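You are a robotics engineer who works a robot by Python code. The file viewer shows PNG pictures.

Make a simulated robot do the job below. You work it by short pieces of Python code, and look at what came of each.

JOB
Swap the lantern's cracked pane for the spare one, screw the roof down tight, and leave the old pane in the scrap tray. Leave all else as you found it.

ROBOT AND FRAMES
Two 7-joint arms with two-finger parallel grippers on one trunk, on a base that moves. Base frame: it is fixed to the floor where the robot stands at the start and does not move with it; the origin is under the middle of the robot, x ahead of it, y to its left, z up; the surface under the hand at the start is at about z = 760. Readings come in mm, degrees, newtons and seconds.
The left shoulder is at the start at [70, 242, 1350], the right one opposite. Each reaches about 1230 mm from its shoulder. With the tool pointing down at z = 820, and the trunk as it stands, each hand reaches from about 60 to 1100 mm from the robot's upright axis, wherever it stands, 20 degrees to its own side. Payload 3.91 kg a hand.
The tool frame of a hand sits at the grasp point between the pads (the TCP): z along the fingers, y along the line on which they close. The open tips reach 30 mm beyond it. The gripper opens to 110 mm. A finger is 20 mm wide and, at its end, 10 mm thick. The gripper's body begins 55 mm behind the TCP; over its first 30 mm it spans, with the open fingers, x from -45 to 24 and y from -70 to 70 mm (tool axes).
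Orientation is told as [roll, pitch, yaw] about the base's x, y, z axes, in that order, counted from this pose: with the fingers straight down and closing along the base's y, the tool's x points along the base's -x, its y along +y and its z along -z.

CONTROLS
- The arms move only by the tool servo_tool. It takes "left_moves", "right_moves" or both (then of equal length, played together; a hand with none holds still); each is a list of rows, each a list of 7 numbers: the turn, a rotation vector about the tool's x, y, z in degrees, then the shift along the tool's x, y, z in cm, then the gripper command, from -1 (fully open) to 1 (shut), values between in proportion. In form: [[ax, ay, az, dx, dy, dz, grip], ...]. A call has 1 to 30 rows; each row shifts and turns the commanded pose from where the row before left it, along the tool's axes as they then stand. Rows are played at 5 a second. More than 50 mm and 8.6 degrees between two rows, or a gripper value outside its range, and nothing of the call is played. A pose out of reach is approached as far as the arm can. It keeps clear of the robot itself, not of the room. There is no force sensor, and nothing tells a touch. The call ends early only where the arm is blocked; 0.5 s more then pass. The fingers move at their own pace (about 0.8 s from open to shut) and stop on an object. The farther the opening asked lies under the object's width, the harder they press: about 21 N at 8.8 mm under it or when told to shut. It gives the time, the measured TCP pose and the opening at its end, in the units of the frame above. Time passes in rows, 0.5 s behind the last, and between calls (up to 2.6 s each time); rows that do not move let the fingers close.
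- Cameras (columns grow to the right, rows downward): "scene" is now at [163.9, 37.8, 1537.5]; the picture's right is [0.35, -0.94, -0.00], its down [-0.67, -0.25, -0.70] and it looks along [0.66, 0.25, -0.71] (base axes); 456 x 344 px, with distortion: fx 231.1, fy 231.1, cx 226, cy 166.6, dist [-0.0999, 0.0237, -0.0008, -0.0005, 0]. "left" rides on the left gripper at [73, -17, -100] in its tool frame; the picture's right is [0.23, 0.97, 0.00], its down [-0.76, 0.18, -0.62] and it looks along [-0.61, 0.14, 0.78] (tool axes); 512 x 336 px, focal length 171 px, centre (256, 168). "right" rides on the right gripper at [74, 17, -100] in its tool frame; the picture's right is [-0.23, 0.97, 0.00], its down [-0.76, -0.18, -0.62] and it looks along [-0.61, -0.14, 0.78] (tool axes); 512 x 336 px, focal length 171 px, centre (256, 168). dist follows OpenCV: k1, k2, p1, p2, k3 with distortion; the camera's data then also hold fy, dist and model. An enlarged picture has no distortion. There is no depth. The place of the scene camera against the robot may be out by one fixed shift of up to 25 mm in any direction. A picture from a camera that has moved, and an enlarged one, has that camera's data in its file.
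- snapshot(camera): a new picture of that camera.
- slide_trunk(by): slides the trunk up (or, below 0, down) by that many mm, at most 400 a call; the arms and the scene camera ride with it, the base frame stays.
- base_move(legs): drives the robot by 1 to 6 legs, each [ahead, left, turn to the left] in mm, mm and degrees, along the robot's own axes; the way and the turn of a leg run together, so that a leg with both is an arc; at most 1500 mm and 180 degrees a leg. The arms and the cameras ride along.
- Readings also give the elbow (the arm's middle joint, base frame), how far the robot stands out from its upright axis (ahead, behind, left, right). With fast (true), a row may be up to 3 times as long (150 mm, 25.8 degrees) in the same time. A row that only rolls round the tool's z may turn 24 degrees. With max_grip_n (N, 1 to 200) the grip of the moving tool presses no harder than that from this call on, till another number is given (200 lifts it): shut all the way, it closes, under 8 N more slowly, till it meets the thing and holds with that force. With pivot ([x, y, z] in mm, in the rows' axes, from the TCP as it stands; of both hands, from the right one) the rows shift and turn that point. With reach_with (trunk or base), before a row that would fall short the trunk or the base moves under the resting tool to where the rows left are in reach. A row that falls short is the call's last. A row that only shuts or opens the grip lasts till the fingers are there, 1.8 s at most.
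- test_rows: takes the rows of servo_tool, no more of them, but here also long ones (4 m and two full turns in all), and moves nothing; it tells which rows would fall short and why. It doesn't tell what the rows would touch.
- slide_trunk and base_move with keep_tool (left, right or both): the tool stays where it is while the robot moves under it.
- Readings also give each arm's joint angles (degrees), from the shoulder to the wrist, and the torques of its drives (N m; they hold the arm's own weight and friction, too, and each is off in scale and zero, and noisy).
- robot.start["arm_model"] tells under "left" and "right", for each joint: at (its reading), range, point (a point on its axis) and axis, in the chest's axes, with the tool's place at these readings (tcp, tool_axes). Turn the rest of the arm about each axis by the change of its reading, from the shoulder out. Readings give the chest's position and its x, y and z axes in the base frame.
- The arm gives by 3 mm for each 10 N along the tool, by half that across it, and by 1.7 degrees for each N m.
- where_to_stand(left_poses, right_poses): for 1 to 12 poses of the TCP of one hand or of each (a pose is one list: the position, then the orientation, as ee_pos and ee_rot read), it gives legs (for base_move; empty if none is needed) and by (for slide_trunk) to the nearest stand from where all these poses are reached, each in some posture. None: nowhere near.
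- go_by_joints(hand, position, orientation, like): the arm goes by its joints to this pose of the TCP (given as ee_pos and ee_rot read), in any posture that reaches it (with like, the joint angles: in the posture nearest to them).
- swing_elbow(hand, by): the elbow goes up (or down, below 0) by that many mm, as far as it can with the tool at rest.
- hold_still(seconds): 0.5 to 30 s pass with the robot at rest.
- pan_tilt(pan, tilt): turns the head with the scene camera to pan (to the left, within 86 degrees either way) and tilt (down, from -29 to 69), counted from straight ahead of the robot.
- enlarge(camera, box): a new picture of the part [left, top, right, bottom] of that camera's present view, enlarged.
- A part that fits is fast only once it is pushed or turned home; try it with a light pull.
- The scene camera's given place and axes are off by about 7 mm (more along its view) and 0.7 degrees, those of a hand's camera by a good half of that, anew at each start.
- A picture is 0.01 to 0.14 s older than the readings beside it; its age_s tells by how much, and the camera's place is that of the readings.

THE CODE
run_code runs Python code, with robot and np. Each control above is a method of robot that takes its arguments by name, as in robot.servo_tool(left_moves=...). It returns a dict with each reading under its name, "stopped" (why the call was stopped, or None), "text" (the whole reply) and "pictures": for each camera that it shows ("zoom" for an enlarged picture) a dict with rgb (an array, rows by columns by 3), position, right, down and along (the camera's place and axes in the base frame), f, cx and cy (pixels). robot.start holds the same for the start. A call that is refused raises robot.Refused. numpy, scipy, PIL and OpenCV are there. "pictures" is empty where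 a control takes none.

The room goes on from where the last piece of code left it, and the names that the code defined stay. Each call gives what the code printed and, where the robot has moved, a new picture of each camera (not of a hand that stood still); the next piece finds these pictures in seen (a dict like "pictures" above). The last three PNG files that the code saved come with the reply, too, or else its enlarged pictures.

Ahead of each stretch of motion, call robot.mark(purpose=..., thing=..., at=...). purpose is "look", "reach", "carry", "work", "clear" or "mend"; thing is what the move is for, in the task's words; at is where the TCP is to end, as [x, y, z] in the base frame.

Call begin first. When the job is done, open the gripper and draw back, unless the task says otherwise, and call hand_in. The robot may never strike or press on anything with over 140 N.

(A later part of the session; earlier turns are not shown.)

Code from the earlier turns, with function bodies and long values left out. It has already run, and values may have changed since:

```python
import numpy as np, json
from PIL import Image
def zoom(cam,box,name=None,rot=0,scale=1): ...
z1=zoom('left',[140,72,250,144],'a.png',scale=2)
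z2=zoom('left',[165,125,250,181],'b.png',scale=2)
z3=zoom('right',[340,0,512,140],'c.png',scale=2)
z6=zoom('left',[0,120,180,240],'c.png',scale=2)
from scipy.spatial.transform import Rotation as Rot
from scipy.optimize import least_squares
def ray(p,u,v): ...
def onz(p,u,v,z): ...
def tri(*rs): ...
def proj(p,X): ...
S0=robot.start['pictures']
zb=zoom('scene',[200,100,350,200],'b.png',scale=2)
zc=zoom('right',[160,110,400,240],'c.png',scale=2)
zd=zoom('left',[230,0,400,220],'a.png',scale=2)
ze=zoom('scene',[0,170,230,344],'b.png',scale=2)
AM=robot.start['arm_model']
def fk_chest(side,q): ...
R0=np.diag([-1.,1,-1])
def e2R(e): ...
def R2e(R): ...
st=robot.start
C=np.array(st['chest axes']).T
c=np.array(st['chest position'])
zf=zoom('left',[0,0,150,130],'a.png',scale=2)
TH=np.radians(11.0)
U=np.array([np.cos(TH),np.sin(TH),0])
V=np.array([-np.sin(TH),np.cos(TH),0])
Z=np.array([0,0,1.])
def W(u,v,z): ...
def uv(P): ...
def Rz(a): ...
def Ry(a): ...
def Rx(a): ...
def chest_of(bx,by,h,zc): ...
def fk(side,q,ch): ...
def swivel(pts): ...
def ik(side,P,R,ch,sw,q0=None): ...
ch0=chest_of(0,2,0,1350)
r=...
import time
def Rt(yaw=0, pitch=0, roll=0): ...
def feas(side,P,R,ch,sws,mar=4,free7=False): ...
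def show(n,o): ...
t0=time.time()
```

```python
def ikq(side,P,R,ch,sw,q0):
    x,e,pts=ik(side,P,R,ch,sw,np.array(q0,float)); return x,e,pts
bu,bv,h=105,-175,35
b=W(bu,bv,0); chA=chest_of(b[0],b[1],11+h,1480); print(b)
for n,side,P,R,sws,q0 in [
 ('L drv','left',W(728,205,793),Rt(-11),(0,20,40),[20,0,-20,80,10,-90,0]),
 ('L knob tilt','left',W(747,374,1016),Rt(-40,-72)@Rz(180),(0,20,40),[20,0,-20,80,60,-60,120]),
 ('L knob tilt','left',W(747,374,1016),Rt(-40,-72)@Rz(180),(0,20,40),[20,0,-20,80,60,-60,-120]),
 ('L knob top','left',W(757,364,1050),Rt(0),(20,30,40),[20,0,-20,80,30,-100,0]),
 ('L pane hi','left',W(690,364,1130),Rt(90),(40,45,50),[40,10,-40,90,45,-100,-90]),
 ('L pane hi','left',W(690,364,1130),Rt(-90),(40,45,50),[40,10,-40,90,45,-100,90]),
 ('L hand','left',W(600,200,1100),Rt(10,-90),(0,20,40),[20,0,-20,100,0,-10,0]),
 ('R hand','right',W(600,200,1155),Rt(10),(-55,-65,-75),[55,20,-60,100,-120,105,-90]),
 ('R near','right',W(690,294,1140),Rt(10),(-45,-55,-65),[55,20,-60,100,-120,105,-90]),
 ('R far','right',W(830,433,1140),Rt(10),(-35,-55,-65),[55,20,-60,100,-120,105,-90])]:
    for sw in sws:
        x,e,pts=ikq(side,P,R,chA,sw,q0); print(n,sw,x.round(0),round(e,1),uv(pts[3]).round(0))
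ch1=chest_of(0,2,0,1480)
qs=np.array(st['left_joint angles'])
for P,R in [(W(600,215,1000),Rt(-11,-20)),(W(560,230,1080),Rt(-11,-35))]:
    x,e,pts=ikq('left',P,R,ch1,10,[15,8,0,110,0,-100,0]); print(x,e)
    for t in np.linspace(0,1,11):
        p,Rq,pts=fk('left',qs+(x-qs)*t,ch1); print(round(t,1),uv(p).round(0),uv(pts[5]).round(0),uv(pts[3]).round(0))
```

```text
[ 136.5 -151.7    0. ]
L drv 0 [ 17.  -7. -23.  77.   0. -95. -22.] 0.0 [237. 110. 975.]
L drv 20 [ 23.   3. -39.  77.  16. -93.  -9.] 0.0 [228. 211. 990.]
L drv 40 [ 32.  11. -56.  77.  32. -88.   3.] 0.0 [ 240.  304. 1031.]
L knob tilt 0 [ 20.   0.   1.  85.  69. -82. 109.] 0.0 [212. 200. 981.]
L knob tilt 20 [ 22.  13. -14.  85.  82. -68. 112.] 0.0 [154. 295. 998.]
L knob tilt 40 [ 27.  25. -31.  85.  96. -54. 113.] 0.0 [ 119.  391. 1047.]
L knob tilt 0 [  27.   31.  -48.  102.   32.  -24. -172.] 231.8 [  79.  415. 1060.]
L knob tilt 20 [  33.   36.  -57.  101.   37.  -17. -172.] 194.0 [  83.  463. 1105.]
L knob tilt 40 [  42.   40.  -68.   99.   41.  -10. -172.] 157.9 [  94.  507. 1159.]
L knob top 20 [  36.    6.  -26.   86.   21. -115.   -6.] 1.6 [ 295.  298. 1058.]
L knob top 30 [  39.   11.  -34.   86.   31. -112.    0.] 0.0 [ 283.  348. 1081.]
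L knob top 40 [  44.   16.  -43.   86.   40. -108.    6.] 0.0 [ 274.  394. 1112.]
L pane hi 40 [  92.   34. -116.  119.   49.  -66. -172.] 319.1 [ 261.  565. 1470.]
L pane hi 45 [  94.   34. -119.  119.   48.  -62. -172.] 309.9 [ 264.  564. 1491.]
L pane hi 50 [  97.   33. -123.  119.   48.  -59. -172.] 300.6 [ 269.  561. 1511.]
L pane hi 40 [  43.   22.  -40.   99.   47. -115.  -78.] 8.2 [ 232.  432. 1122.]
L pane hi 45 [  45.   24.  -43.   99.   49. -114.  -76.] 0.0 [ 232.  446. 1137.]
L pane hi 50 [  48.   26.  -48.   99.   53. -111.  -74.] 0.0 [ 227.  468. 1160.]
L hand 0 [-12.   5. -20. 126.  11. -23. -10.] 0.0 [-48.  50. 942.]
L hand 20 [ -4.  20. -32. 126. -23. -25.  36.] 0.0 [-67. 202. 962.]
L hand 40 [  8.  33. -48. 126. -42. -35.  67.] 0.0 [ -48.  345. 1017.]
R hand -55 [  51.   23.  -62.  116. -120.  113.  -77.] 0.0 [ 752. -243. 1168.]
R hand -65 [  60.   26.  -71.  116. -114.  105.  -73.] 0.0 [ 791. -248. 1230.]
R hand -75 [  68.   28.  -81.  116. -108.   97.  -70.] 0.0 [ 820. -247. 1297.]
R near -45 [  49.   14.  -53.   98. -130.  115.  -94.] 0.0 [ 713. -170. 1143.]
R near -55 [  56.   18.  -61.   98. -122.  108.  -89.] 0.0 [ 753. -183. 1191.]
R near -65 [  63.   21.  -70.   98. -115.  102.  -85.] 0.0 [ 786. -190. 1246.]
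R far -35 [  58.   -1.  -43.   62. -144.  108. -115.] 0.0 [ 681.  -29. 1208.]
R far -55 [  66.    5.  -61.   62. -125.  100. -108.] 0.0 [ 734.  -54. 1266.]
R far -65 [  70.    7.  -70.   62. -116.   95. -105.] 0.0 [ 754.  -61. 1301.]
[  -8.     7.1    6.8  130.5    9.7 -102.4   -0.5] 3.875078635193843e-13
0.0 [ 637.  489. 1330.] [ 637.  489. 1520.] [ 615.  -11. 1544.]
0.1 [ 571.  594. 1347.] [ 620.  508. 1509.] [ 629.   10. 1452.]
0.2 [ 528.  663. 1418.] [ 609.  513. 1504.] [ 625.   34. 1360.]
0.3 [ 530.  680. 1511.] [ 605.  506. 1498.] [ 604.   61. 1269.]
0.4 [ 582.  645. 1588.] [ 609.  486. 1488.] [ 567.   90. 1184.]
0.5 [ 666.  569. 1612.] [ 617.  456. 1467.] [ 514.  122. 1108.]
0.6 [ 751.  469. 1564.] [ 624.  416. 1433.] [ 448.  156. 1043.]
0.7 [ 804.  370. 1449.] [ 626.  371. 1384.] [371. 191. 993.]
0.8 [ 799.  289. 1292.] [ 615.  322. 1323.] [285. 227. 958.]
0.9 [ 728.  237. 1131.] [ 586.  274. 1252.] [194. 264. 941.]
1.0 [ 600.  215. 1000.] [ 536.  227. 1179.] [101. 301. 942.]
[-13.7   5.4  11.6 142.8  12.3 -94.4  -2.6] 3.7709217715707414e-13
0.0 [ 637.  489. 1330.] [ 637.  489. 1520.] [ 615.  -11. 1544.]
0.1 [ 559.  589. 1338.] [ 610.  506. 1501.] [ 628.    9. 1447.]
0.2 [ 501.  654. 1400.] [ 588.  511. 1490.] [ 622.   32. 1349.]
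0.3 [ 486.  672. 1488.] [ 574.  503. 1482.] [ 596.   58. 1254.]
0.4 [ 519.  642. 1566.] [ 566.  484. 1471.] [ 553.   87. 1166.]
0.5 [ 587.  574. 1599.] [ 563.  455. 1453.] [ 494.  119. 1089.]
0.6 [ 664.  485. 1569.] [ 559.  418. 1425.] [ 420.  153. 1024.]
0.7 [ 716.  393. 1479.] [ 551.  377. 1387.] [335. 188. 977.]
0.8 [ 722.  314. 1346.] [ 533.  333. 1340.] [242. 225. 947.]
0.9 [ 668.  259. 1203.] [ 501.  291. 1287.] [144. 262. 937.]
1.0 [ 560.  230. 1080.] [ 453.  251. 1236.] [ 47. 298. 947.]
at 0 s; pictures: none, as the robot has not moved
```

```python
LOG=[]
def brief(r):
    global last
    last=r
    print('t',r.get('time'),'stopped',r['stopped'])
    for s in('left','right'):
        if s+'_ee_pos' in r:
            print(s,r[s+'_ee_pos'],r[s+'_ee_rot'],'w',r[s+'_width'],'uv',uv(r[s+'_ee_pos']),'q',r[s+'_joint angles'],'elbow uv',uv(r[s+'_elbow']).round(0))
    print('base',r.get('robot x, y, heading'),'chest',r.get('chest position'),r.get('stands out'))
robot.mark(purpose="reach",thing="screwdriver",at=[680,340,793])
r=robot.slide_trunk(by=130); brief(r)
r=robot.base_move(legs=[[136,-154,0]]); brief(r)
print(r['text'])
```

```text
t 2.2 stopped None
left [531.8, 600.4, 1330.2] [0.0, 0.2, -0.1] w 109.9 uv [ 636.6  487.9 1330.2] q [97.9, -18.5, 91.8, 121.5, 83.7, 86.8, 77.2] elbow uv [ 601.   -7. 1551.]
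right [633.2, 103.7, 1253.6] [-0.1, 0.1, -0.1] w 110.1 uv [ 641.4  -19.  1253.6] q [64.8, 16.0, -66.2, 111.2, -108.8, 112.9, -93.8] elbow uv [ 475. -457. 1267.]
base [0.3, 2.1, 0.1] chest [15.6, 1.6, 1478.6] [687.0, 270.0, 671.0, 440.0]
t 5.0 stopped None
left [662.7, 447.8, 1331.8] [0.0, 0.2, 0.0] w 109.9 uv [ 736.   313.1 1331.8] q [98.0, -18.5, 91.8, 121.6, 83.6, 86.9, 77.2] elbow uv [ 698. -182. 1552.]
right [767.3, -49.2, 1253.3] [-0.1, 0.1, 0.0] w 110.1 uv [ 743.8 -194.7 1253.3] q [64.8, 16.0, -66.1, 111.3, -108.7, 112.9, -93.8] elbow uv [ 584. -631. 1268.]
base [133.2, -152.7, 0.2] chest [149.0, -153.3, 1479.1] [687.0, 270.0, 671.0, 441.0]
time: 5.0
left_ee_pos: [662.7, 447.8, 1331.8]
left_ee_rot: [0.0, 0.2, 0.0]
left_width: 109.9
left_joint angles: [98.0, -18.5, 91.8, 121.6, 83.6, 86.9, 77.2]
left_joint torques: [53.5, -3.19, -15.42, -1.12, 0.34, -0.44, 0.04]
left_elbow: [720.0, -45.8, 1552.2]
right_ee_pos: [767.3, -49.2, 1253.3]
right_ee_rot: [-0.1, 0.1, 0.0]
right_width: 110.1
right_joint angles: [64.8, 16.0, -66.1, 111.3, -108.7, 112.9, -93.8]
right_joint torques: [39.16, -1.48, 14.57, 4.47, -0.36, -0.27, 0.43]
right_elbow: [693.4, -508.1, 1268.0]
trunk travel left (down, up): [-925.0, 15.0]
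robot x, y, heading: [133.2, -152.7, 0.2]
stands out: [687.0, 270.0, 671.0, 441.0]
chest position: [149.0, -153.3, 1479.1]
chest axes: [[0.9999, 0.0023, -0.0107], [-0.0023, 1.0, -0.0005], [0.0107, 0.0005, 0.9999]]
head pan, tilt: [20.4, 45.0]
at 5 s; pictures: scene, right, left
```

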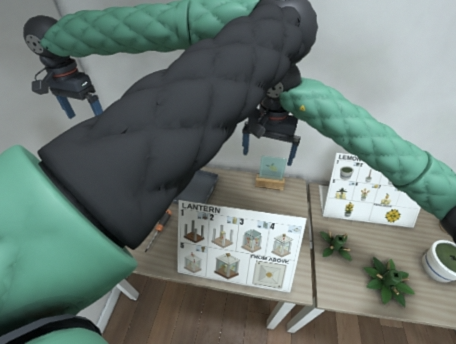

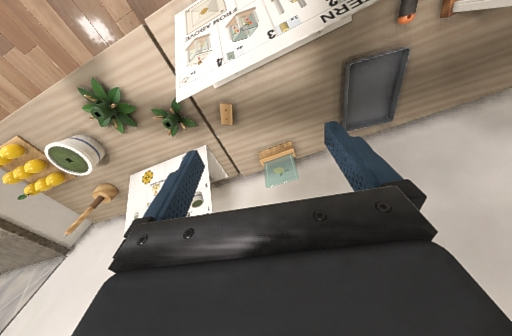

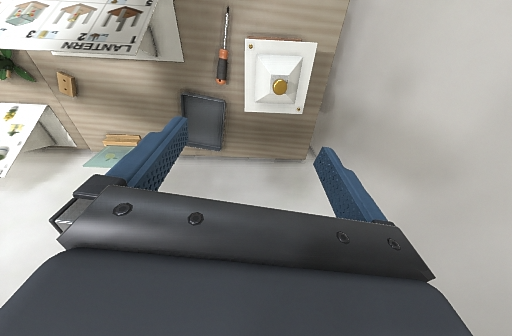

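```python
S1=dict(seen)
y1=zoom('right',[184,86,270,142],'a.png',scale=2)
y2=zoom('left',[200,0,330,120],'b.png',scale=2)
y3=zoom('right',[236,130,322,196],'c.png',scale=2)
y4=zoom('left',[24,56,110,112],'d.png',scale=2)
y5=zoom('right',[310,30,450,140],'e.png',scale=2)
y6=zoom('scene',[240,140,316,197],'f.png',scale=2)
import os
for n in 'def': os.rename(n+'.png',n+'.keep')
for n in 'abc': Image.open(n+'.png').save(n+'.png')
```

```text
at 5 s; pictures: a.png, b.png, c.png
```

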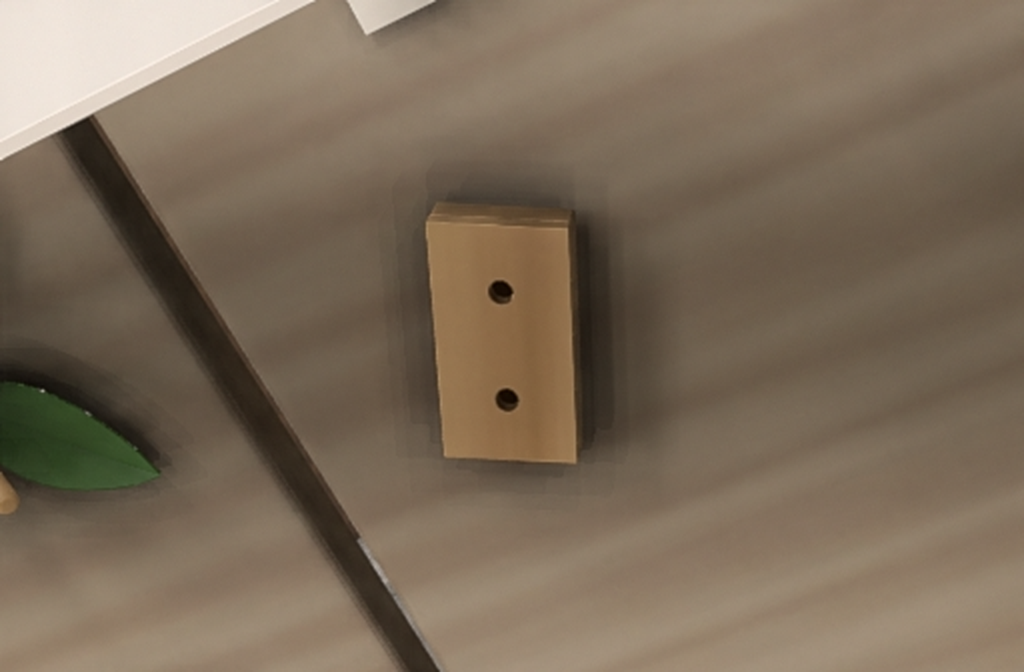

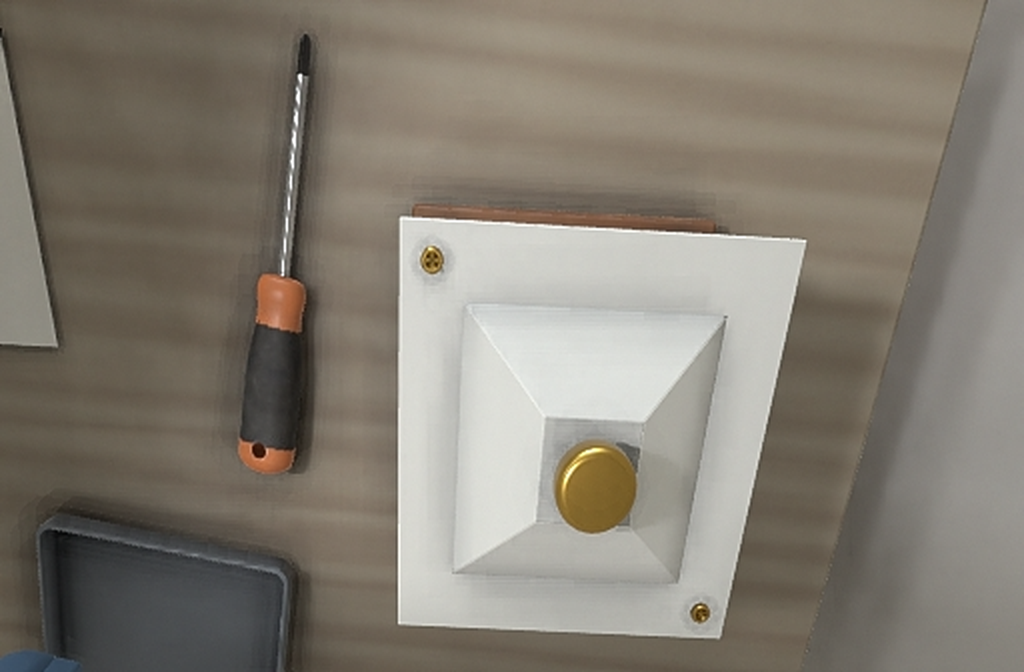

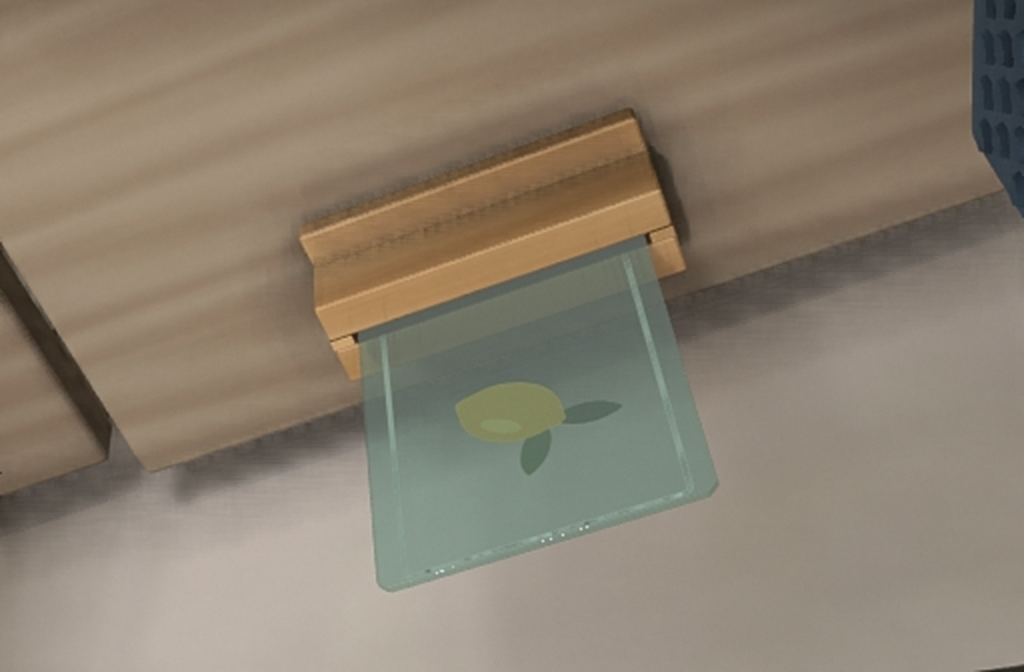

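```python
def sv(p,name,scale=2,rot=0):
    im=Image.fromarray(p['rgb'] if isinstance(p,dict) else p)
    im.resize((int(im.width*scale),int(im.height*scale)),Image.LANCZOS).rotate(rot).save(name)
sv(y4,'a.png');sv(y5,'b.png');sv(y6,'c.png')
```

```text
at 5 s; pictures: a.png, b.png, c.png
```

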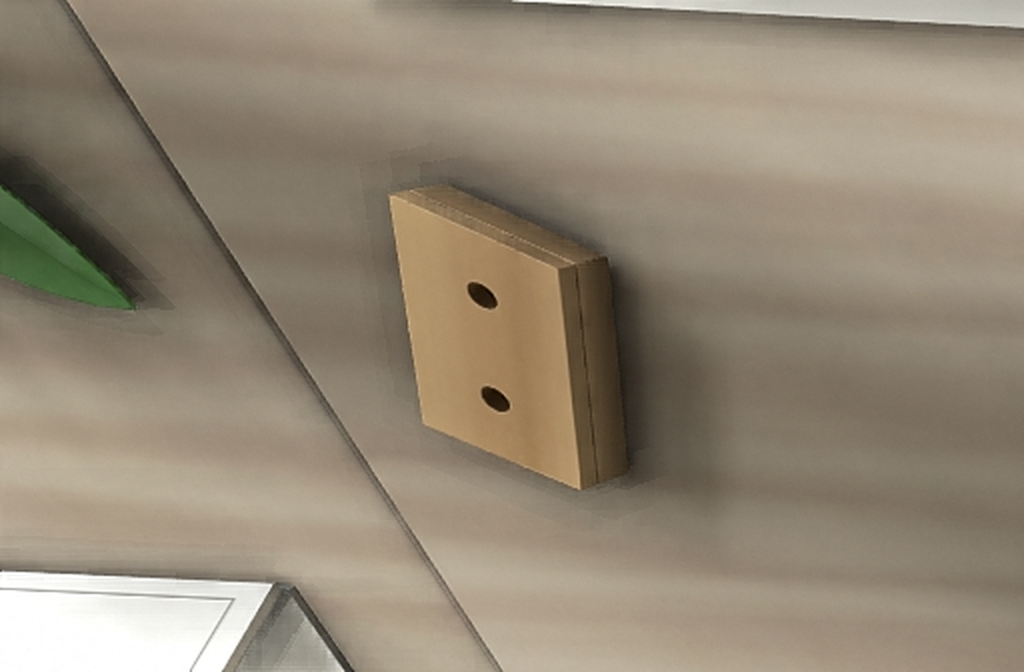

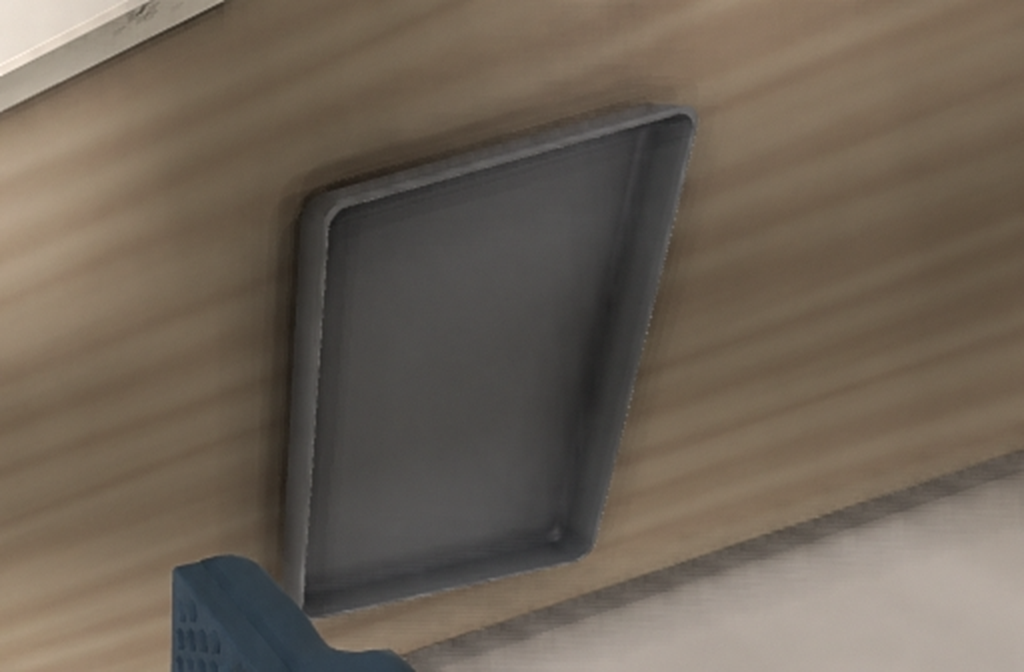

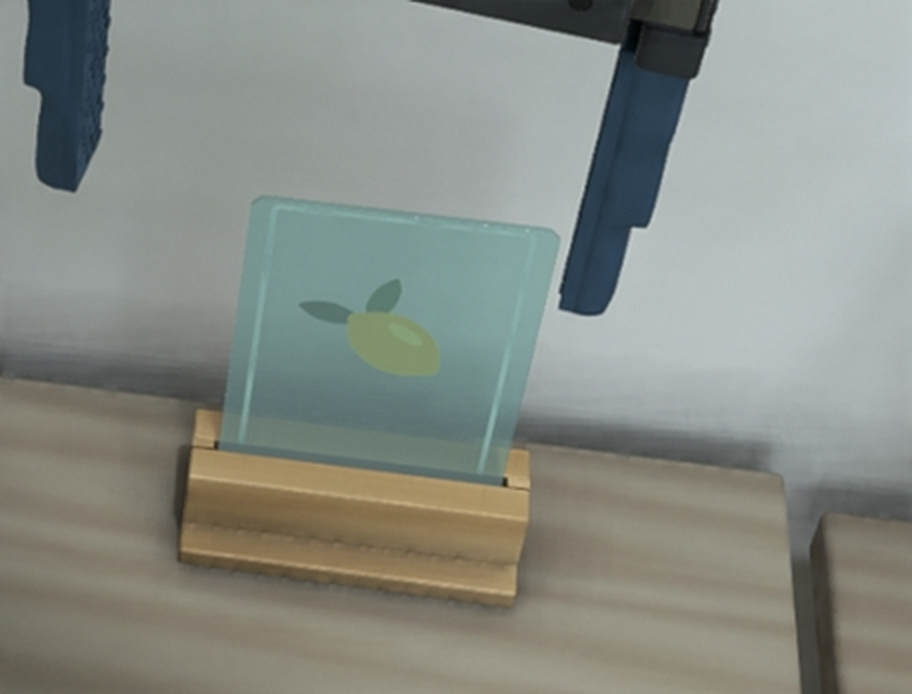

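```python
def T(*a):
    X,e=tri(*[ray(p,u/2,v/2) for p,u,v in a]); return X,uv(X),e
print('hole1',*T((y1,501,292),(y4,482,295)))
print('hole2',*T((y1,507,400),(y4,496,399)))
print('blk',*T((y1,427,222),(y4,389,195)),*T((y1,576,463),(y4,582,489)))
print('roofFR',*T((y2,399,217),(z1,100,288),(z3,1012,80)))
print('roofFL',*T((y2,806,240),(z1,876,320)))
print('roofBL',*T((y2,721,638),(z2,857,537)))
print('roofBR',*T((y2,398,624),(z2,88,513),(z3,822,631)))
print('s1',*T((y2,432,260),(z1,173,357)))
print('s2',*T((y2,700,613),(z2,791,498)))
print('knob',*T((y2,596,492),(z2,312,395)))
print('tip',*T((y2,305,35),(zf,805,262)))
print('ferr',*T((y2,285,277),(zf,826,477),(z3,313,280)))
print('hole',*T((y2,259,451),(z3,301,485)))
print('end',onz(y2,265/2,473/2,775))
print('tray',*T((y5,335,210),(y2,42,524)),*T((y5,694,115),(y2,293,573)))
print('tray',onz(y5,305/2,615/2,785),onz(y5,592/2,553/2,785))
print('pane',*T((y3,720,492),(y6,253,196),(z6,290,523)),*T((y3,378,592),(y6,561,231),(z6,94,518)))
for s in('left','right'):
    for rr,pp in((st,S0),(last,S1)):
        R=e2R(rr[s+'_ee_rot']);p=pp[s]
        print(s,R.T@(p['position']-np.array(rr[s+'_ee_pos'])),(R.T@np.c_[p['right'],p['down'],p['along']]).T.ravel()*100)
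```

```text
hole1 [ 865.4 -174.8  792.9] [ 816.1 -336.7  792.9] [3.6 3.6]
hole2 [ 895.6 -183.4  793. ] [ 844.2 -350.9  793. ] [3.3 3.3]
blk [ 842.5 -188.   793.5] [ 791.1 -345.3  793.5] [3.6 3.6] [ 918.7 -170.1  792.4] [ 869.4 -342.3  792.4] [3.3 3.3]
roofFR [608.9 408.1 961.5] [675.6 284.4 961.5] [4.3 0.3 4.3]
roofFL [576.  567.4 966.5] [673.6 447.  966.5] [1.2 1.2]
roofBL [731.8 596.4 968.6] [832.2 445.8 968.6] [0.8 0.8]
roofBR [765.4 438.2 963.6] [834.9 284.1 963.6] [2.6 1.1 1.7]
s1 [615.3 425.3 971.7] [685.2 300.1 971.7] [0.9 0.9]
s2 [722.1 581.2 971.3] [819.7 432.7 971.3] [1.3 1.3]
knob [ 669.4  503.9 1032.7] [ 753.2  366.9 1032.7] [1.1 1.1]
tip [550.6 340.8 771.5] [605.5 229.5 771.5] [0.8 0.8]
ferr [654.8 342.4 777.1] [708.1 211.2 777.1] [2.8 1.5 4.2]
hole [742.5 339.8 799.2] [793.7 191.8 799.2] [3.1 3.1]
end [757.  342.2 775. ]
tray [819.  211.1 795.3] [844.2  51.  795.3] [5. 5.] [818.3 368.4 783.3] [873.5 205.5 783.3] [6.2 6.2]
tray [1040.2  222.6  785. ] [1036.7  378.3  785. ]
pane [1086.1   13.5  942.1] [1068.8 -194.   942.1] [7.5 7.6 0.9] [1110.2 -102.5  939.5] [1070.2 -312.4  939.5] [8.7 8.1 2. ]
left [  74.6  -16.8 -102.6] [ 22.7  97.4   0.3 -76.1  17.9 -62.3 -60.8  13.9  78.2]
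left [  74.   -16.5 -100.1] [ 22.8  97.4   0.2 -76.1  17.9 -62.3 -60.7  14.1  78.2]
right [ 72.9  17.7 -99.2] [-22.4  97.4   0.1 -76.2 -17.5 -62.3 -60.7 -14.   78.2]
right [  72.7   17.1 -100.6] [-22.6  97.4  -0.1 -76.2 -17.7 -62.3 -60.7 -14.   78.2]
at 5 s; pictures: none, as the robot has not moved
```

```python
def chest_now(r=None):
    r=r or last
    x,y,h=r['robot x, y, heading']; return chest_of(x,y,h,r['chest position'][2])
ch1=chest_now()
qs=np.array(last['left_joint angles'])
print(fk('left',qs,ch1)[0],last['left_ee_pos'])
for P,R,sw in [(np.array([690,320,1130.]),Rt(-11,-25),20),(np.array([690,320,1150.]),Rt(-11,-35),15)]:
    x,e,pts=ikq('left',P,R,ch1,sw,[15,8,0,110,0,-100,0]); print(x,e,R2e(R))
    for t in np.linspace(0,1,11):
        p,Rq,pts=fk('left',qs+(x-qs)*t,ch1); print(round(t,1),uv(p).round(0),uv(pts[5]).round(0),uv(pts[3]).round(0))
for sw in (0,15,30,45):
    x,e,pts=ikq('left',np.array([672,341,793.]),e2R([0,0,0]),ch1,sw,[15,8,0,110,0,-100,0]); print(x,e,uv(pts[3]))
    x,e,pts=ikq('left',np.array([672,341,900.]),e2R([0,0,0]),ch1,sw,[15,8,0,110,0,-100,0]); print(x,e,uv(pts[3]))
```

```text
[ 662.3  448.2 1329.9] [662.7, 447.8, 1331.8]
[  -1.1   19.4   22.2  132.7   28.5 -110.4   -2.4] 1.902190830705257e-13 [  0. -25.   0.]
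0.0 [ 736.  314. 1330.] [ 736.  314. 1520.] [ 717. -186. 1543.]
0.1 [ 664.  428. 1338.] [ 710.  344. 1502.] [ 735. -154. 1457.]
0.2 [ 607.  509. 1401.] [ 687.  364. 1493.] [ 736. -119. 1369.]
0.3 [ 588.  543. 1495.] [ 671.  372. 1490.] [ 721.  -81. 1283.]
0.4 [ 619.  527. 1584.] [ 662.  369. 1488.] [ 690.  -40. 1202.]
0.5 [ 689.  470. 1633.] [ 661.  356. 1483.] [ 645.    3. 1129.]
0.6 [ 774.  389. 1617.] [ 666.  334. 1470.] [ 587.   48. 1068.]
0.7 [ 842.  306. 1534.] [ 673.  305. 1447.] [ 519.   94. 1020.]
0.8 [ 865.  238. 1403.] [ 678.  271. 1410.] [444. 140. 987.]
0.9 [ 829.  196. 1256.] [ 675.  234. 1361.] [366. 186. 971.]
1.0 [ 738.  182. 1130.] [ 660.  198. 1302.] [286. 232. 970.]
[  -1.6   14.4   26.4  135.6   27.5 -103.7   -7.3] 3.165943715853181e-12 [  0. -35.   0.]
0.0 [ 736.  314. 1330.] [ 736.  314. 1520.] [ 717. -186. 1543.]
0.1 [ 664.  421. 1332.] [ 710.  340. 1498.] [ 733. -158. 1456.]
0.2 [ 605.  499. 1388.] [ 687.  357. 1485.] [ 733. -127. 1368.]
0.3 [ 583.  534. 1474.] [ 668.  364. 1478.] [ 717.  -94. 1281.]
0.4 [ 607.  523. 1558.] [ 657.  361. 1472.] [ 685.  -58. 1199.]
0.5 [ 669.  474. 1607.] [ 652.  349. 1465.] [ 639.  -19. 1126.]
0.6 [ 748.  401. 1599.] [ 652.  329. 1452.] [ 581.   21. 1063.]
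0.7 [ 814.  322. 1530.] [ 654.  302. 1430.] [ 512.   63. 1013.]
0.8 [ 842.  253. 1413.] [ 654.  271. 1398.] [436. 106. 978.]
0.9 [ 817.  206. 1275.] [ 648.  238. 1356.] [355. 149. 959.]
1.0 [ 738.  182. 1150.] [ 631.  203. 1306.] [273. 192. 956.]
[ -0.9  -0.9  28.8 101.5   0.  -99.8 -29. ] 2.858047929695447e-12 [251.   52.2 934.9]
[   1.1    0.2   28.9  111.5    0.  -112.2  -29. ] 8.761482093603746e-13 [271.9  59.  936.2]
[ -5.5   9.3  19.1 101.5  10.9 -98.6 -16.9] 5.550736736090151e-13 [229.1 148.  944.2]
[  -3.9   11.1   20.2  111.5   12.8 -110.7  -15.4] 2.2103448275154186e-13 [247.1 161.9 947.3]
[ -8.4  20.1   9.8 101.5  21.3 -95.3  -5.3] 4.717253810110319e-13 [225.6 242.8 971.6]
[  -7.3   22.6   12.1  111.5   24.7 -106.6   -2.5] 3.0224651135510015e-13 [239.7 263.  980. ]
[ -9.5  31.3   0.3 101.5  30.8 -90.    5.5] 2.085442715186733e-12 [ 240.7  330.  1015.2]
[  -9.2   34.4    3.9  111.5   35.2 -100.1    8.9] 4.678598276899554e-13 [ 250.3  355.3 1032. ]
at 5 s; pictures: none, as the robot has not moved
```

```python
def segd(P,a,b):
    ab=b-a;t=np.clip((P-a)@ab/(ab@ab),0,1);return np.linalg.norm(P-a-t[:,None]*ab,axis=1).min()
CARD=np.array([W(563+(661-563)*t,v,760+310*t) for t in np.linspace(0,1,8) for v in np.linspace(-365,75,14)]+[W(750-(750-661)*t,v,760+280*t) for t in np.linspace(0,1,5) for v in np.linspace(-365,75,10)])
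LANT=np.array([W(u,v,z) for u in (673,754,835) for v in (283,365,447) for z in (780,840,900,965)]+[W(754,365,1000),W(754,365,1033)])
def caps(side,q,ch):
    p,R,pts=fk(side,q,ch)
    sg=-1 if side=='left' else 1
    return [(pts[1],pts[3],85),(pts[3],pts[4],75),(pts[4],pts[5],58),(pts[5],p-R[:,2]*70,50),(p-R[:,2]*80+R[:,1]*40,p-R[:,2]*80-R[:,1]*40,45),(p-R[:,2]*100+R@[73,17*sg,0],p-R[:,2]*130,28),(p-R[:,2]*60,p+R[:,2]*20,25)],p,R
def clear(side,q,ch,other=None):
    cs,p,R=caps(side,q,ch)
    dc=min(segd(CARD,a,b)-r for a,b,r in cs)
    dl=min(segd(LANT,a,b)-r for a,b,r in cs)
    dw=min(640-max(a@V,b@V)-r for a,b,r in cs)
    do=999
    if other is not None:
        do=min(segd(other[0],a,b)-r-70 for a,b,r in cs[1:])
    return np.array([dc,dl,dw,do]),p
def armpts(side,q,ch):
    cs,p,R=caps(side,q,ch); return (np.concatenate([np.linspace(a,b,6) for a,b,r in cs]),)
oth=armpts('right',last['right_joint angles'],ch1)
def pathchk(side,qa,qb,ch,oth=None,n=15):
    D=[];Ps=[]
    for t in np.linspace(0,1,n):
        d,p=clear(side,qa+(qb-qa)*t,ch,oth);D.append(d);Ps.append(p)
    Ps=np.array(Ps);dev=max(segd(p[None],Ps[0],Ps[-1]) for p in Ps)
    return np.min(D,0),dev,min(Ps[0,2],Ps[-1,2])-Ps[:,2].min()
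rng=np.random.default_rng(0);res=[]
t0=time.time()
while time.time()-t0<25:
    q=np.array([rng.uniform(-10,60),rng.uniform(20,70),rng.uniform(-70,30),rng.uniform(90,135),rng.uniform(0,100),rng.uniform(-70,-20),rng.uniform(-30,70)])
    p,R,pts=fk('left',q,ch1);pu=uv(p)
    if not(550<pu[0]<850 and 120<pu[1]<400 and 1100<pu[2]<1450): continue
    d,dev,sink=pathchk('left',qs,q,ch1,oth,11)
    res.append((min(d.min(),80)-max(0,dev-180),q,d,dev,pu,R2e(R),uv(pts[3])))
res.sort(key=lambda a:-a[0]);print(len(res))
for a in res[:12]: print(round(a[0]),a[1].round(0),a[2].round(0),round(a[3]),a[4].round(0),a[5].round(0),a[6].round(0))
```

```text
172
-233 [ -9.  25.  24. 110.  93. -49.  12.] [-35.  51.   7. -98.] 316 [ 850.  197. 1105.] [-84. -19.  57.] [227. 293. 994.]
-236 [ -7.  23.  25. 115.  82. -62.  63.] [-32.  93.  18. -99.] 317 [ 831.  165. 1112.] [-74.  23.  60.] [239. 272. 984.]
-247 [ -3.  20.  26. 123.  64. -57. -12.] [ -30.  120.   35. -100.] 326 [ 850.  160. 1194.] [-57. -67.  37.] [268. 247. 975.]
-253 [ -8.  28.  22. 117.  89. -46.  46.] [-35. 109.  11. -95.] 338 [ 848.  161. 1171.] [-85.   5.  58.] [ 243.  318. 1008.]
-253 [ -6.  22.  27. 123.  21. -70.  59.] [-32.  77.  41. -99.] 334 [ 837.  303. 1124.] [-48. -30.  84.] [251. 267. 982.]
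-258 [ -3.  24.  26. 120.  80. -66.  62.] [-26. 114.  21. -98.] 340 [ 832.  146. 1195.] [-75.  13.  56.] [279. 275. 988.]
-262 [ -8.  29.  23. 119.  78. -51.  44.] [-34. 113.  12. -94.] 348 [ 845.  174. 1178.] [-78.  -8.  60.] [ 247.  324. 1012.]
-262 [ -6.  20.  30. 134.  65. -25.  58.] [ -34.  142.   54. -101.] 341 [ 789.  190. 1375.] [-113.   -5.   84.] [244. 252. 975.]
-264 [  1.  23.  28. 122.  97. -53.  30.] [-21. 119.  17. -97.] 347 [ 833.  143. 1325.] [-101.  -13.   54.] [312. 266. 988.]
-264 [ -6.  29.  19. 118.  83. -55.   3.] [-32. 112.  17. -94.] 350 [ 842.  125. 1168.] [-73. -42.  40.] [ 264.  320. 1010.]
-265 [ -2.  23.  30. 126.  68. -69.  12.] [-25. 127.  27. -98.] 347 [ 824.  175. 1235.] [-65. -45.  45.] [285. 264. 984.]
-267 [ -4.  24.  30. 124.   4. -61.  -8.] [-29. 121.  44. -98.] 349 [ 844.  370. 1216.] [ 56. -56. -26.] [269. 276. 987.]
at 5 s; pictures: none, as the robot has not moved
```

```python
from scipy.optimize import minimize
chB=chest_of(133.2,-152.7,46,1479)
# right hand waiting place (robot frame 640,-130)
qR,e,pts=ikq('right',np.array([133.2+620,-152.7-150,1290]),e2R([0,0,0]),ch1,-75,last['right_joint angles']); print(qR,e,uv(fk('right',qR,chB)[0]),uv(fk('right',qR,chB)[2][3]))
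othB=armpts('right',qR,chB)
qA=np.array([95,-19,92,136,84,88,65.])
for h in (0,15,30,46):
    ch=chest_of(133.2,-152.7,h,1479); d,p=clear('left',qA,ch); print(h,d,uv(p))
qE,e,pts=ikq('left',W(690,190,1020),Rt(-11,-25),chB,15,[15,8,-20,100,10,-100,0]); print(qE,e,uv(pts[3]))
for t in np.linspace(0,1,11):
    q=qA+(qE-qA)*t;d,p=clear('left',q,chB,othB);pts=fk('left',q,chB)[2];print(round(t,1),d.round(0),uv(p).round(0),uv(pts[5]).round(0),uv(pts[3]).round(0))
```

```text
[  72.1   46.8  -68.1  125.7  -95.6  103.9 -103.9] 2.3635500875313965e-12 [ 696.3   55.4 1289.9] [ 834.9 -411.4 1363.3]
0 [278.5 271.7 263.1 999. ] [ 607.   289.4 1298.4]
15 [356.6 351.1 146.8 999. ] [ 469.5  404.3 1298.4]
30 [362.6 451.6  73.1 999. ] [ 306.9  479.8 1298.4]
46 [410.3 453.5  46.9 999. ] [ 118.4  511.  1298.4]
[ 17.2   6.  -30.8 110.1  19.7 -95.9  -8. ] 5.080968984279345e-13 [163.5 208.9 968.4]
0.0 [410. 453.  47. 110.] [ 118.  511. 1298.] [ 120.  523. 1488.] [ 542.  255. 1516.]
0.1 [366. 396.   7. 104.] [  23.  563. 1369.] [ 117.  542. 1533.] [ 534.  278. 1452.]
0.2 [325. 346. -20. 112.] [ -25.  601. 1489.] [ 136.  552. 1578.] [ 520.  293. 1388.]
0.3 [292. 306. -32. 135.] [   2.  623. 1629.] [ 179.  554. 1614.] [ 499.  303. 1323.]
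0.4 [268. 272. -28. 172.] [ 111.  624. 1747.] [ 243.  546. 1634.] [ 471.  306. 1259.]
0.5 [259. 247.  -7. 218.] [ 284.  603. 1800.] [ 324.  527. 1630.] [ 437.  302. 1198.]
0.6 [266. 243.  32. 247.] [ 482.  556. 1763.] [ 413.  496. 1597.] [ 395.  293. 1139.]
0.7 [281. 263.  90. 248.] [ 654.  485. 1634.] [ 498.  449. 1532.] [ 347.  279. 1086.]
0.8 [288. 259. 167. 162.] [ 757.  394. 1438.] [ 567.  386. 1437.] [ 292.  259. 1039.]
0.9 [217. 167. 258.  86.] [ 768.  293. 1218.] [ 608.  304. 1320.] [231. 236. 999.]
1.0 [ 41.  80. 346.  61.] [ 690.  190. 1020.] [ 611.  205. 1192.] [163. 209. 968.]
at 5 s; pictures: none, as the robot has not moved
```

```python
_M={}
for s in AM:
    A=np.array(AM[s]['axis']);A/=np.linalg.norm(A,axis=1)[:,None]
    K=np.array([[[0,-a[2],a[1]],[a[2],0,-a[0]],[-a[1],a[0],0]] for a in A])
    _M[s]=(K,K@K,np.array(AM[s]['point']),np.array(AM[s]['at']),np.array(AM[s]['tcp']),np.array(AM[s]['tool_axes']).T)
I3=np.eye(3)
def fk_chest(side,q):
    K,K2,Pp,at,tcp,Tt=_M[side]; d=np.radians(np.asarray(q)-at)
    Ri=I3+np.sin(d)[:,None,None]*K+(1-np.cos(d))[:,None,None]*K2
    R=I3;t=np.zeros(3);pts=np.empty((7,3))
    for i in range(7):
        p=R@Pp[i]+t;pts[i]=p;R=R@Ri[i];t=p-R@Pp[i]
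    return R@tcp+t,R@Tt,pts
def cl2(q,ch,oth):
    cs,p,R=caps('left',q,ch)
    A=np.array([c[0] for c in cs]);B=np.array([c[1] for c in cs]);r=np.array([c[2] for c in cs])
    def md(P,k=0):
        ab=(B-A)[k:];D=P[:,None]-A[None,k:];t=np.clip((D*ab).sum(-1)/(ab*ab).sum(-1),0,1)
        return (np.linalg.norm(D-t[...,None]*ab,axis=-1)-r[k:]).min()
    c,Rc=ch; body=np.array([c+Rc@[60,0,200],c+Rc@[0,0,0],c+Rc@[0,0,-200],c+Rc@[0,0,-400]])
    return np.array([md(CARD),md(LANT),(640-np.maximum(A@V,B@V)-r).min(),md(oth[0],1)-70+40,md(body,1)-160+40]),p
lo,hi=np.array(AM['left']['range']).T
def plan(q0,qE,ch,oth,x0):
    def ev(qm):
        D=[];dev=[];L=0;sink=[]
        for a,b in((q0,qm),(qm,qE)):
            Ps=[]
            for t in np.linspace(0,1,7):
                d,p=cl2(a+(b-a)*t,ch,oth);D.append(d);Ps.append(p)
            Ps=np.array(Ps);L+=np.linalg.norm(np.diff(Ps,axis=0),axis=1).sum()
            dev.append(max(segd(p[None],Ps[0],Ps[-1]) for p in Ps));sink.append(min(Ps[0,2],Ps[-1,2])-Ps[:,2].min())
        return np.array(D),np.array(dev),L,np.array(sink)
    def f(qm):
        D,dev,L,sink=ev(qm)
        return np.r_[np.maximum(0,65-D[1:-1]).ravel(),np.maximum(0,dev-150),np.maximum(0,sink-30),L*0.03,(qm-(q0+qE)/2)*0.15]
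    s=least_squares(f,x0,bounds=(lo+4,hi-4),max_nfev=25,diff_step=None,x_scale=10)
    D,dev,L,sink=ev(s.x); print(s.x.round(0),D[1:-1].min(0),dev,round(L),sink,uv(fk('left',s.x,ch)[0]))
    return s.x
t0=time.time()
qE1,e,pts=ikq('left',W(690,200,1100),Rt(-11,-40),chB,15,[15,8,-20,100,10,-100,0]); print(qE1,e)
m1=plan(qA,qE1,chB,othB,(qA+qE1)/2)
m1b=plan(qA,qE1,chB,othB,np.array([30,-15,50,110,80,0,40.]))
chC=chest_of(133.2-150,-152.7,0,1479)
qR2,e,pts=ikq('right',np.array([133.2-150+600,-152.7-200,1290]),e2R([0,0,0]),chC,-70,last['right_joint angles']); othC=armpts('right',qR2,chC)
qE2,e,pts=ikq('left',W(690,200,1100),Rt(-11,-40),chC,15,[15,8,-20,100,10,-100,0]); print(qE2,e)
m2=plan(qs,qE2,chC,othC,(qs+qE2)/2)
print(time.time()-t0)
```

```text
[ 16.9   7.3 -27.5 117.5  24.  -88.1  -7.9] 1.524856501216919e-13
[ 15. -19.   9. 126. -12.  56.  56.] [155.4 176.9  46.   82.2  58.6] [187.7 189.2] 1313 [0. 0.] [ 412.5  346.9 1493.8]
[-38.  -1.  14. 140.  44.  79.  45.] [117.  151.6  59.8 109.3  64.3] [150.9 124.9] 1139 [0. 0.] [  55.9  329.1 1253.1]
[  1.9  15.1  20.8 123.6  24.4 -89.5  -8.1] 4.941179538990692e-13
[ 14. -13.  40. 106.  40.  39.  35.] [ 65.   78.2 134.9 172.1  82.3] [129.3 128.6] 709 [0. 0.] [ 672.6  356.1 1178.5]
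4.482605457305908
at 5 s; pictures: none, as the robot has not moved
```

```python
for bk in (150,190):
    chC=chest_of(133.2-bk,-152.7,0,1479)
    for sw in (-50,-65):
        qR2,e,pts=ikq('right',np.array(last['right_ee_pos']),e2R([0,0,0]),chC,sw,last['right_joint angles']); othC=armpts('right',qR2,chC)
        print(bk,sw,qR2,e,uv(pts[3]),clear('right',qR2,chC)[0])
        qE2,e,pts=ikq('left',W(690,195,1080),Rt(-11,-30),chC,15,[15,8,-20,100,10,-100,0]); print(qE2,e)
        m2=plan(qs,qE2,chC,othC,(qs+qE2)/2)
```

```text
150 -50 [  62.7    9.8  -56.6   91.4 -119.9  115.  -113.6] 5.710540676741095 [ 456.8 -555.  1242.7] [157.5 522.  751.  999. ]
[  4.4  15.8  18.5 120.8  22.1 -98.6  -7.1] 3.850858259480531e-13
[69. 14. 43. 43. 36. 90. 35.] [ 90.9 115.7  65.   59.5 273.8] [ 93.3 134.9] 1169 [0. 0.] [ 938.8  500.5 1459.4]
150 -65 [  71.3   14.   -68.2   91.3 -109.2  106.6 -109.1] 8.344994388613794e-12 [ 471.9 -594.3 1312.8] [158.1 523.  750.4 999. ]
[  4.4  15.8  18.5 120.8  22.1 -98.6  -7.1] 3.850858259480531e-13
[65. 19. 36. 37. 32. 88. 35.] [110.1 103.6  64.4  58.4 276.6] [122.4 143.1] 1209 [0. 0.] [ 955.3  522.5 1430.2]
190 -50 [  63.6    7.8  -55.    85.2 -122.4  115.  -118.5] 1.1410775796762815e-12 [ 426.6 -530.7 1250.6] [158.1 523.  750.4 999. ]
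[  8.1  16.8  16.1 116.3  21.5 -97.4  -6.3] 7.410152894037065e-12
[ 21. -12.  50. 101.  36.  28.  35.] [101.7  63.2  98.6  54.8 128.4] [135.9 146.9] 810 [0. 0.] [ 669.3  430.7 1153.9]
190 -65 [  72.3   12.5  -68.    85.2 -110.   105.5 -113.5] 1.6829439227607453e-13 [ 440.5 -574.  1321.9] [158.1 523.  750.4 999. ]
[  8.1  16.8  16.1 116.3  21.5 -97.4  -6.3] 7.410152894037065e-12
[ 21. -12.  50. 101.  36.  28.  35.] [101.7  63.2  98.6  54.8 128.4] [135.9 146.9] 810 [0. 0.] [ 669.3  430.7 1153.9]
at 5 s; pictures: none, as the robot has not moved
```

```python
r=robot.base_move(legs=[[-190,0,0]],keep_tool="right"); brief(r)
chC=chest_now()
othC=armpts('right',last['right_joint angles'],chC)
qs=np.array(last['left_joint angles'])
qE2,e,pts=ikq('left',W(690,195,1080),Rt(-11,-30),chC,15,[15,8,-20,100,10,-100,0]); print(qE2,e)
m2=plan(qs,qE2,chC,othC,np.array([21,-12,50,101,36,28,35.]))
for a,b in((qs,m2),(m2,qE2)):
    for t in np.linspace(0,1,9):
        q=a+(b-a)*t;d,p=cl2(q,chC,othC);pts=fk('left',q,chC)[2];print(round(t,2),d.round(0),uv(p).round(0),uv(pts[5]).round(0),uv(pts[3]).round(0))
```

```text
t 9.4 stopped None
left [475.0, 448.8, 1329.9] [0.0, 0.1, 0.2] w 109.9 uv [ 551.9  349.9 1329.9] q [98.0, -18.6, 91.7, 121.6, 83.6, 86.9, 77.1] elbow uv [ 516. -147. 1553.]
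right [768.3, -49.7, 1253.4] [-0.1, 0.1, 0.0] w 110.1 uv [ 744.7 -195.4 1253.4] q [71.5, 12.4, -66.7, 85.3, -110.9, 106.4, -113.9] elbow uv [ 424. -569. 1323.]
base [-58.0, -152.4, 0.0] chest [-38.7, -152.3, 1478.9] [884.0, 270.0, 671.0, 414.0]
[  8.2  16.8  16.  116.2  21.4 -97.4  -6.2] 6.8862981004754644e-12
[ 19. -19.  47. 111.  41.  16.  35.] [ 95.9 113.2 121.4  57.   86.9] [132.3 135.7] 760 [0. 0.] [ 656.8  365.1 1191.8]
0.0 [355. 320. 208. 130. 344.] [ 550.  348. 1331.] [ 550.  347. 1521.] [ 529. -152. 1543.]
0.12 [322. 326. 183.  71. 375.] [ 525.  396. 1311.] [ 564.  345. 1490.] [ 532. -153. 1456.]
0.25 [246. 346. 168.  47. 393.] [ 508.  436. 1308.] [ 578.  338. 1455.] [ 522. -152. 1370.]
0.38 [188. 339. 137.  77. 363.] [ 505.  464. 1316.] [ 591.  327. 1415.] [ 497. -148. 1287.]
0.5 [149. 313. 121. 133. 329.] [ 520.  476. 1324.] [ 602.  311. 1368.] [ 459. -142. 1210.]
0.62 [126. 268. 124. 194. 283.] [ 549.  472. 1323.] [ 607.  291. 1314.] [ 409. -134. 1139.]
0.75 [126. 220. 145. 260. 219.] [ 588.  451. 1304.] [ 605.  268. 1253.] [ 348. -124. 1078.]
0.88 [117. 159. 183. 321. 153.] [ 627.  414. 1261.] [ 592.  243. 1187.] [ 278. -113. 1028.]
1.0 [112. 113. 234. 362.  87.] [ 657.  365. 1192.] [ 568.  215. 1116.] [ 201. -101.  991.]
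0.0 [112. 113. 234. 362.  87.] [ 657.  365. 1192.] [ 568.  215. 1116.] [ 201. -101.  991.]
0.12 [122. 114. 259. 353. 100.] [ 706.  343. 1218.] [ 576.  228. 1141.] [201. -61. 978.]
0.25 [133. 121. 295. 334. 117.] [ 744.  312. 1230.] [ 582.  236. 1165.] [201. -20. 967.]
0.38 [135. 129. 314. 322. 136.] [ 770.  276. 1226.] [ 588.  240. 1186.] [199.  21. 960.]
0.5 [115. 136. 327. 312. 158.] [ 782.  241. 1208.] [ 592.  240. 1205.] [196.  62. 956.]
0.62 [ 99. 141. 339. 295. 181.] [ 779.  213. 1179.] [ 595.  237. 1220.] [192. 104. 955.]
0.75 [ 95. 143. 347. 288. 206.] [ 762.  195. 1144.] [ 597.  231. 1232.] [188. 145. 957.]
0.88 [ 90. 138. 352. 294. 232.] [ 731.  189. 1109.] [ 598.  223. 1240.] [183. 186. 963.]
1.0 [ 75. 110. 329. 308. 258.] [ 690.  195. 1080.] [ 597.  213. 1245.] [178. 226. 971.]
at 9 s; pictures: scene, left
```

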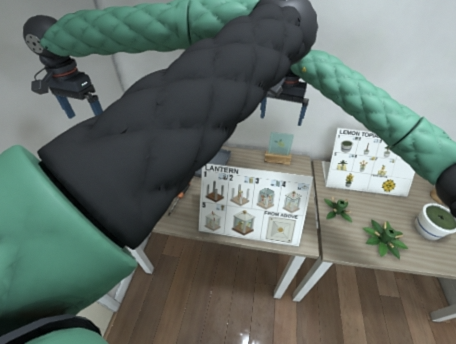

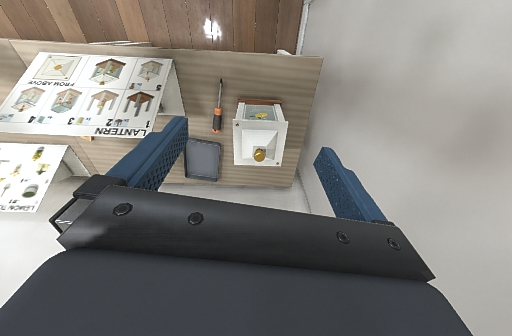

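```python
S2=dict(seen); R2=last
x1=zoom('left',[205,70,305,170]); x2=zoom('left',[170,110,256,190])
qm=np.array([23,-16,47,108,40,14,33.])
print(pathchk('left',qs,qm,chC,othC),pathchk('left',qm,qE2,chC,othC))
p,R,pts=fk('left',qm,chC); print(uv(p),R2e(R))
r=robot.go_by_joints(hand='left',position=list(map(float,p)),orientation=list(map(float,R2e(R))),like=list(map(float,qm))); brief(r)
if r['stopped'] is None and np.abs(np.array(r['left_joint angles'])-qm).max()<15:
    r=robot.go_by_joints(hand='left',position=list(map(float,W(690,195,1080))),orientation=[0,-30,0],like=list(map(float,qE2))); brief(r)
```

```text
(array([ 98.1, 101.7, 107.4,   7.6]), np.float64(142.53135484773367), np.float64(0.0)) (array([ 75.1, 101.7, 226.2, 249.4]), np.float64(128.4599975673944), np.float64(0.0))
[ 702.2  373.6 1220. ] [-115.7   15.7  150.4]
Traceback (most recent call last):
  File "code20", line 7, in <module>
    r=robot.go_by_joints(hand='left',position=list(map(float,p)),orientation=list(map(float,R2e(R))),like=list(map(float,qm))); brief(r)
Refused: it found no way there; nothing moved
at 9 s; pictures: scene, 032_zoom.png, 033_zoom.png
```

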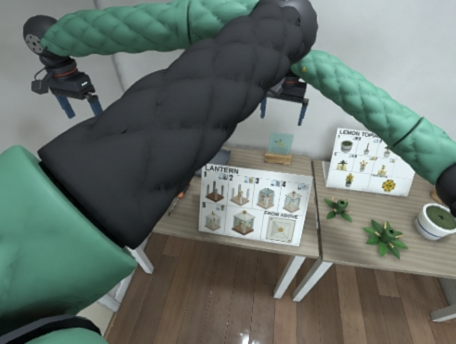

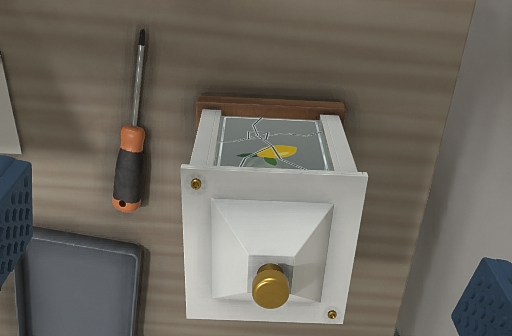

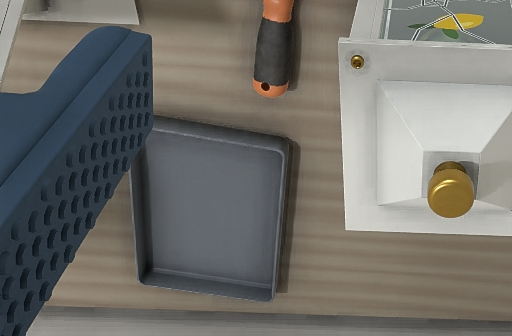

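```python
cands=[[25,-5,40,105,40,15,33],[25,0,35,105,45,10,30],[22,-8,45,108,50,25,40],[28,-8,45,105,60,30,50],[20,0,35,108,40,-15,25]]
done=False
for qm in cands:
    qm=np.array(qm,float)
    c1=pathchk('left',qs,qm,chC,othC);c2=pathchk('left',qm,qE2,chC,othC)
    p,R,pts=fk('left',qm,chC); print(qm,c1,c2,uv(p),R2e(R))
    if c1[0][:3].min()<55 or c2[0][:3].min()<55: print('skip'); continue
    try:
        r=robot.go_by_joints(hand='left',position=list(map(float,p)),orientation=list(map(float,R2e(R))),like=list(map(float,qm))); brief(r); done=True; break
    except robot.Refused as e: print('refused',e)
```

```text
[ 25.  -5.  40. 105.  40.  15.  33.] (array([104.8, 167.2,  71.7,   3. ]), np.float64(192.35790018326003), np.float64(0.0)) (array([ 75.1, 110.4, 210.6, 247.5]), np.float64(116.17370149018647), np.float64(0.0)) [ 750.3  391.5 1322.1] [-126.3   11.2  145.6]
refused it found no way there; nothing moved
[ 25.   0.  35. 105.  45.  10.  30.] (array([105.3, 181.5,  56.3,   3. ]), np.float64(224.1618308357206), np.float64(2.5114083798196134)) (array([ 75.1, 110.4, 235. , 239.7]), np.float64(106.69896092123803), np.float64(0.0)) [ 780.9  369.5 1367.1] [-128.9    6.5  138.1]
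refused it found no way there; nothing moved
[ 22.  -8.  45. 108.  50.  25.  40.] (array([113. , 146.1,  78.2,   4.7]), np.float64(158.57614485670427), np.float64(0.0)) (array([ 75.1, 110.4, 160.5, 250.1]), np.float64(153.26992977134762), np.float64(0.0)) [ 666.9  438.5 1272.9] [-126.7   30.8  149.5]
refused it found no way there; nothing moved
[ 28.  -8.  45. 105.  60.  30.  50.] (array([103.8, 163.5,  79.7,   2.6]), np.float64(143.43861723302408), np.float64(0.0)) (array([ 75.1, 110.4, 152.2, 242. ]), np.float64(169.89569403661284), np.float64(0.0)) [ 695.9  445.2 1288.6] [-134.7   53.8  137.9]
refused it found no way there; nothing moved
[ 20.   0.  35. 108.  40. -15.  25.] (array([113.4, 158.9,  47.2,   2.7]), np.float64(243.28741811975652), np.float64(0.0)) (array([ 75.1, 110.4, 276.8, 248.3]), np.float64(67.9853556472232), np.float64(0.0)) [ 802.7  322.9 1298.3] [-114.9  -16.6  125.2]
skip
at 9 s; pictures: scene
```

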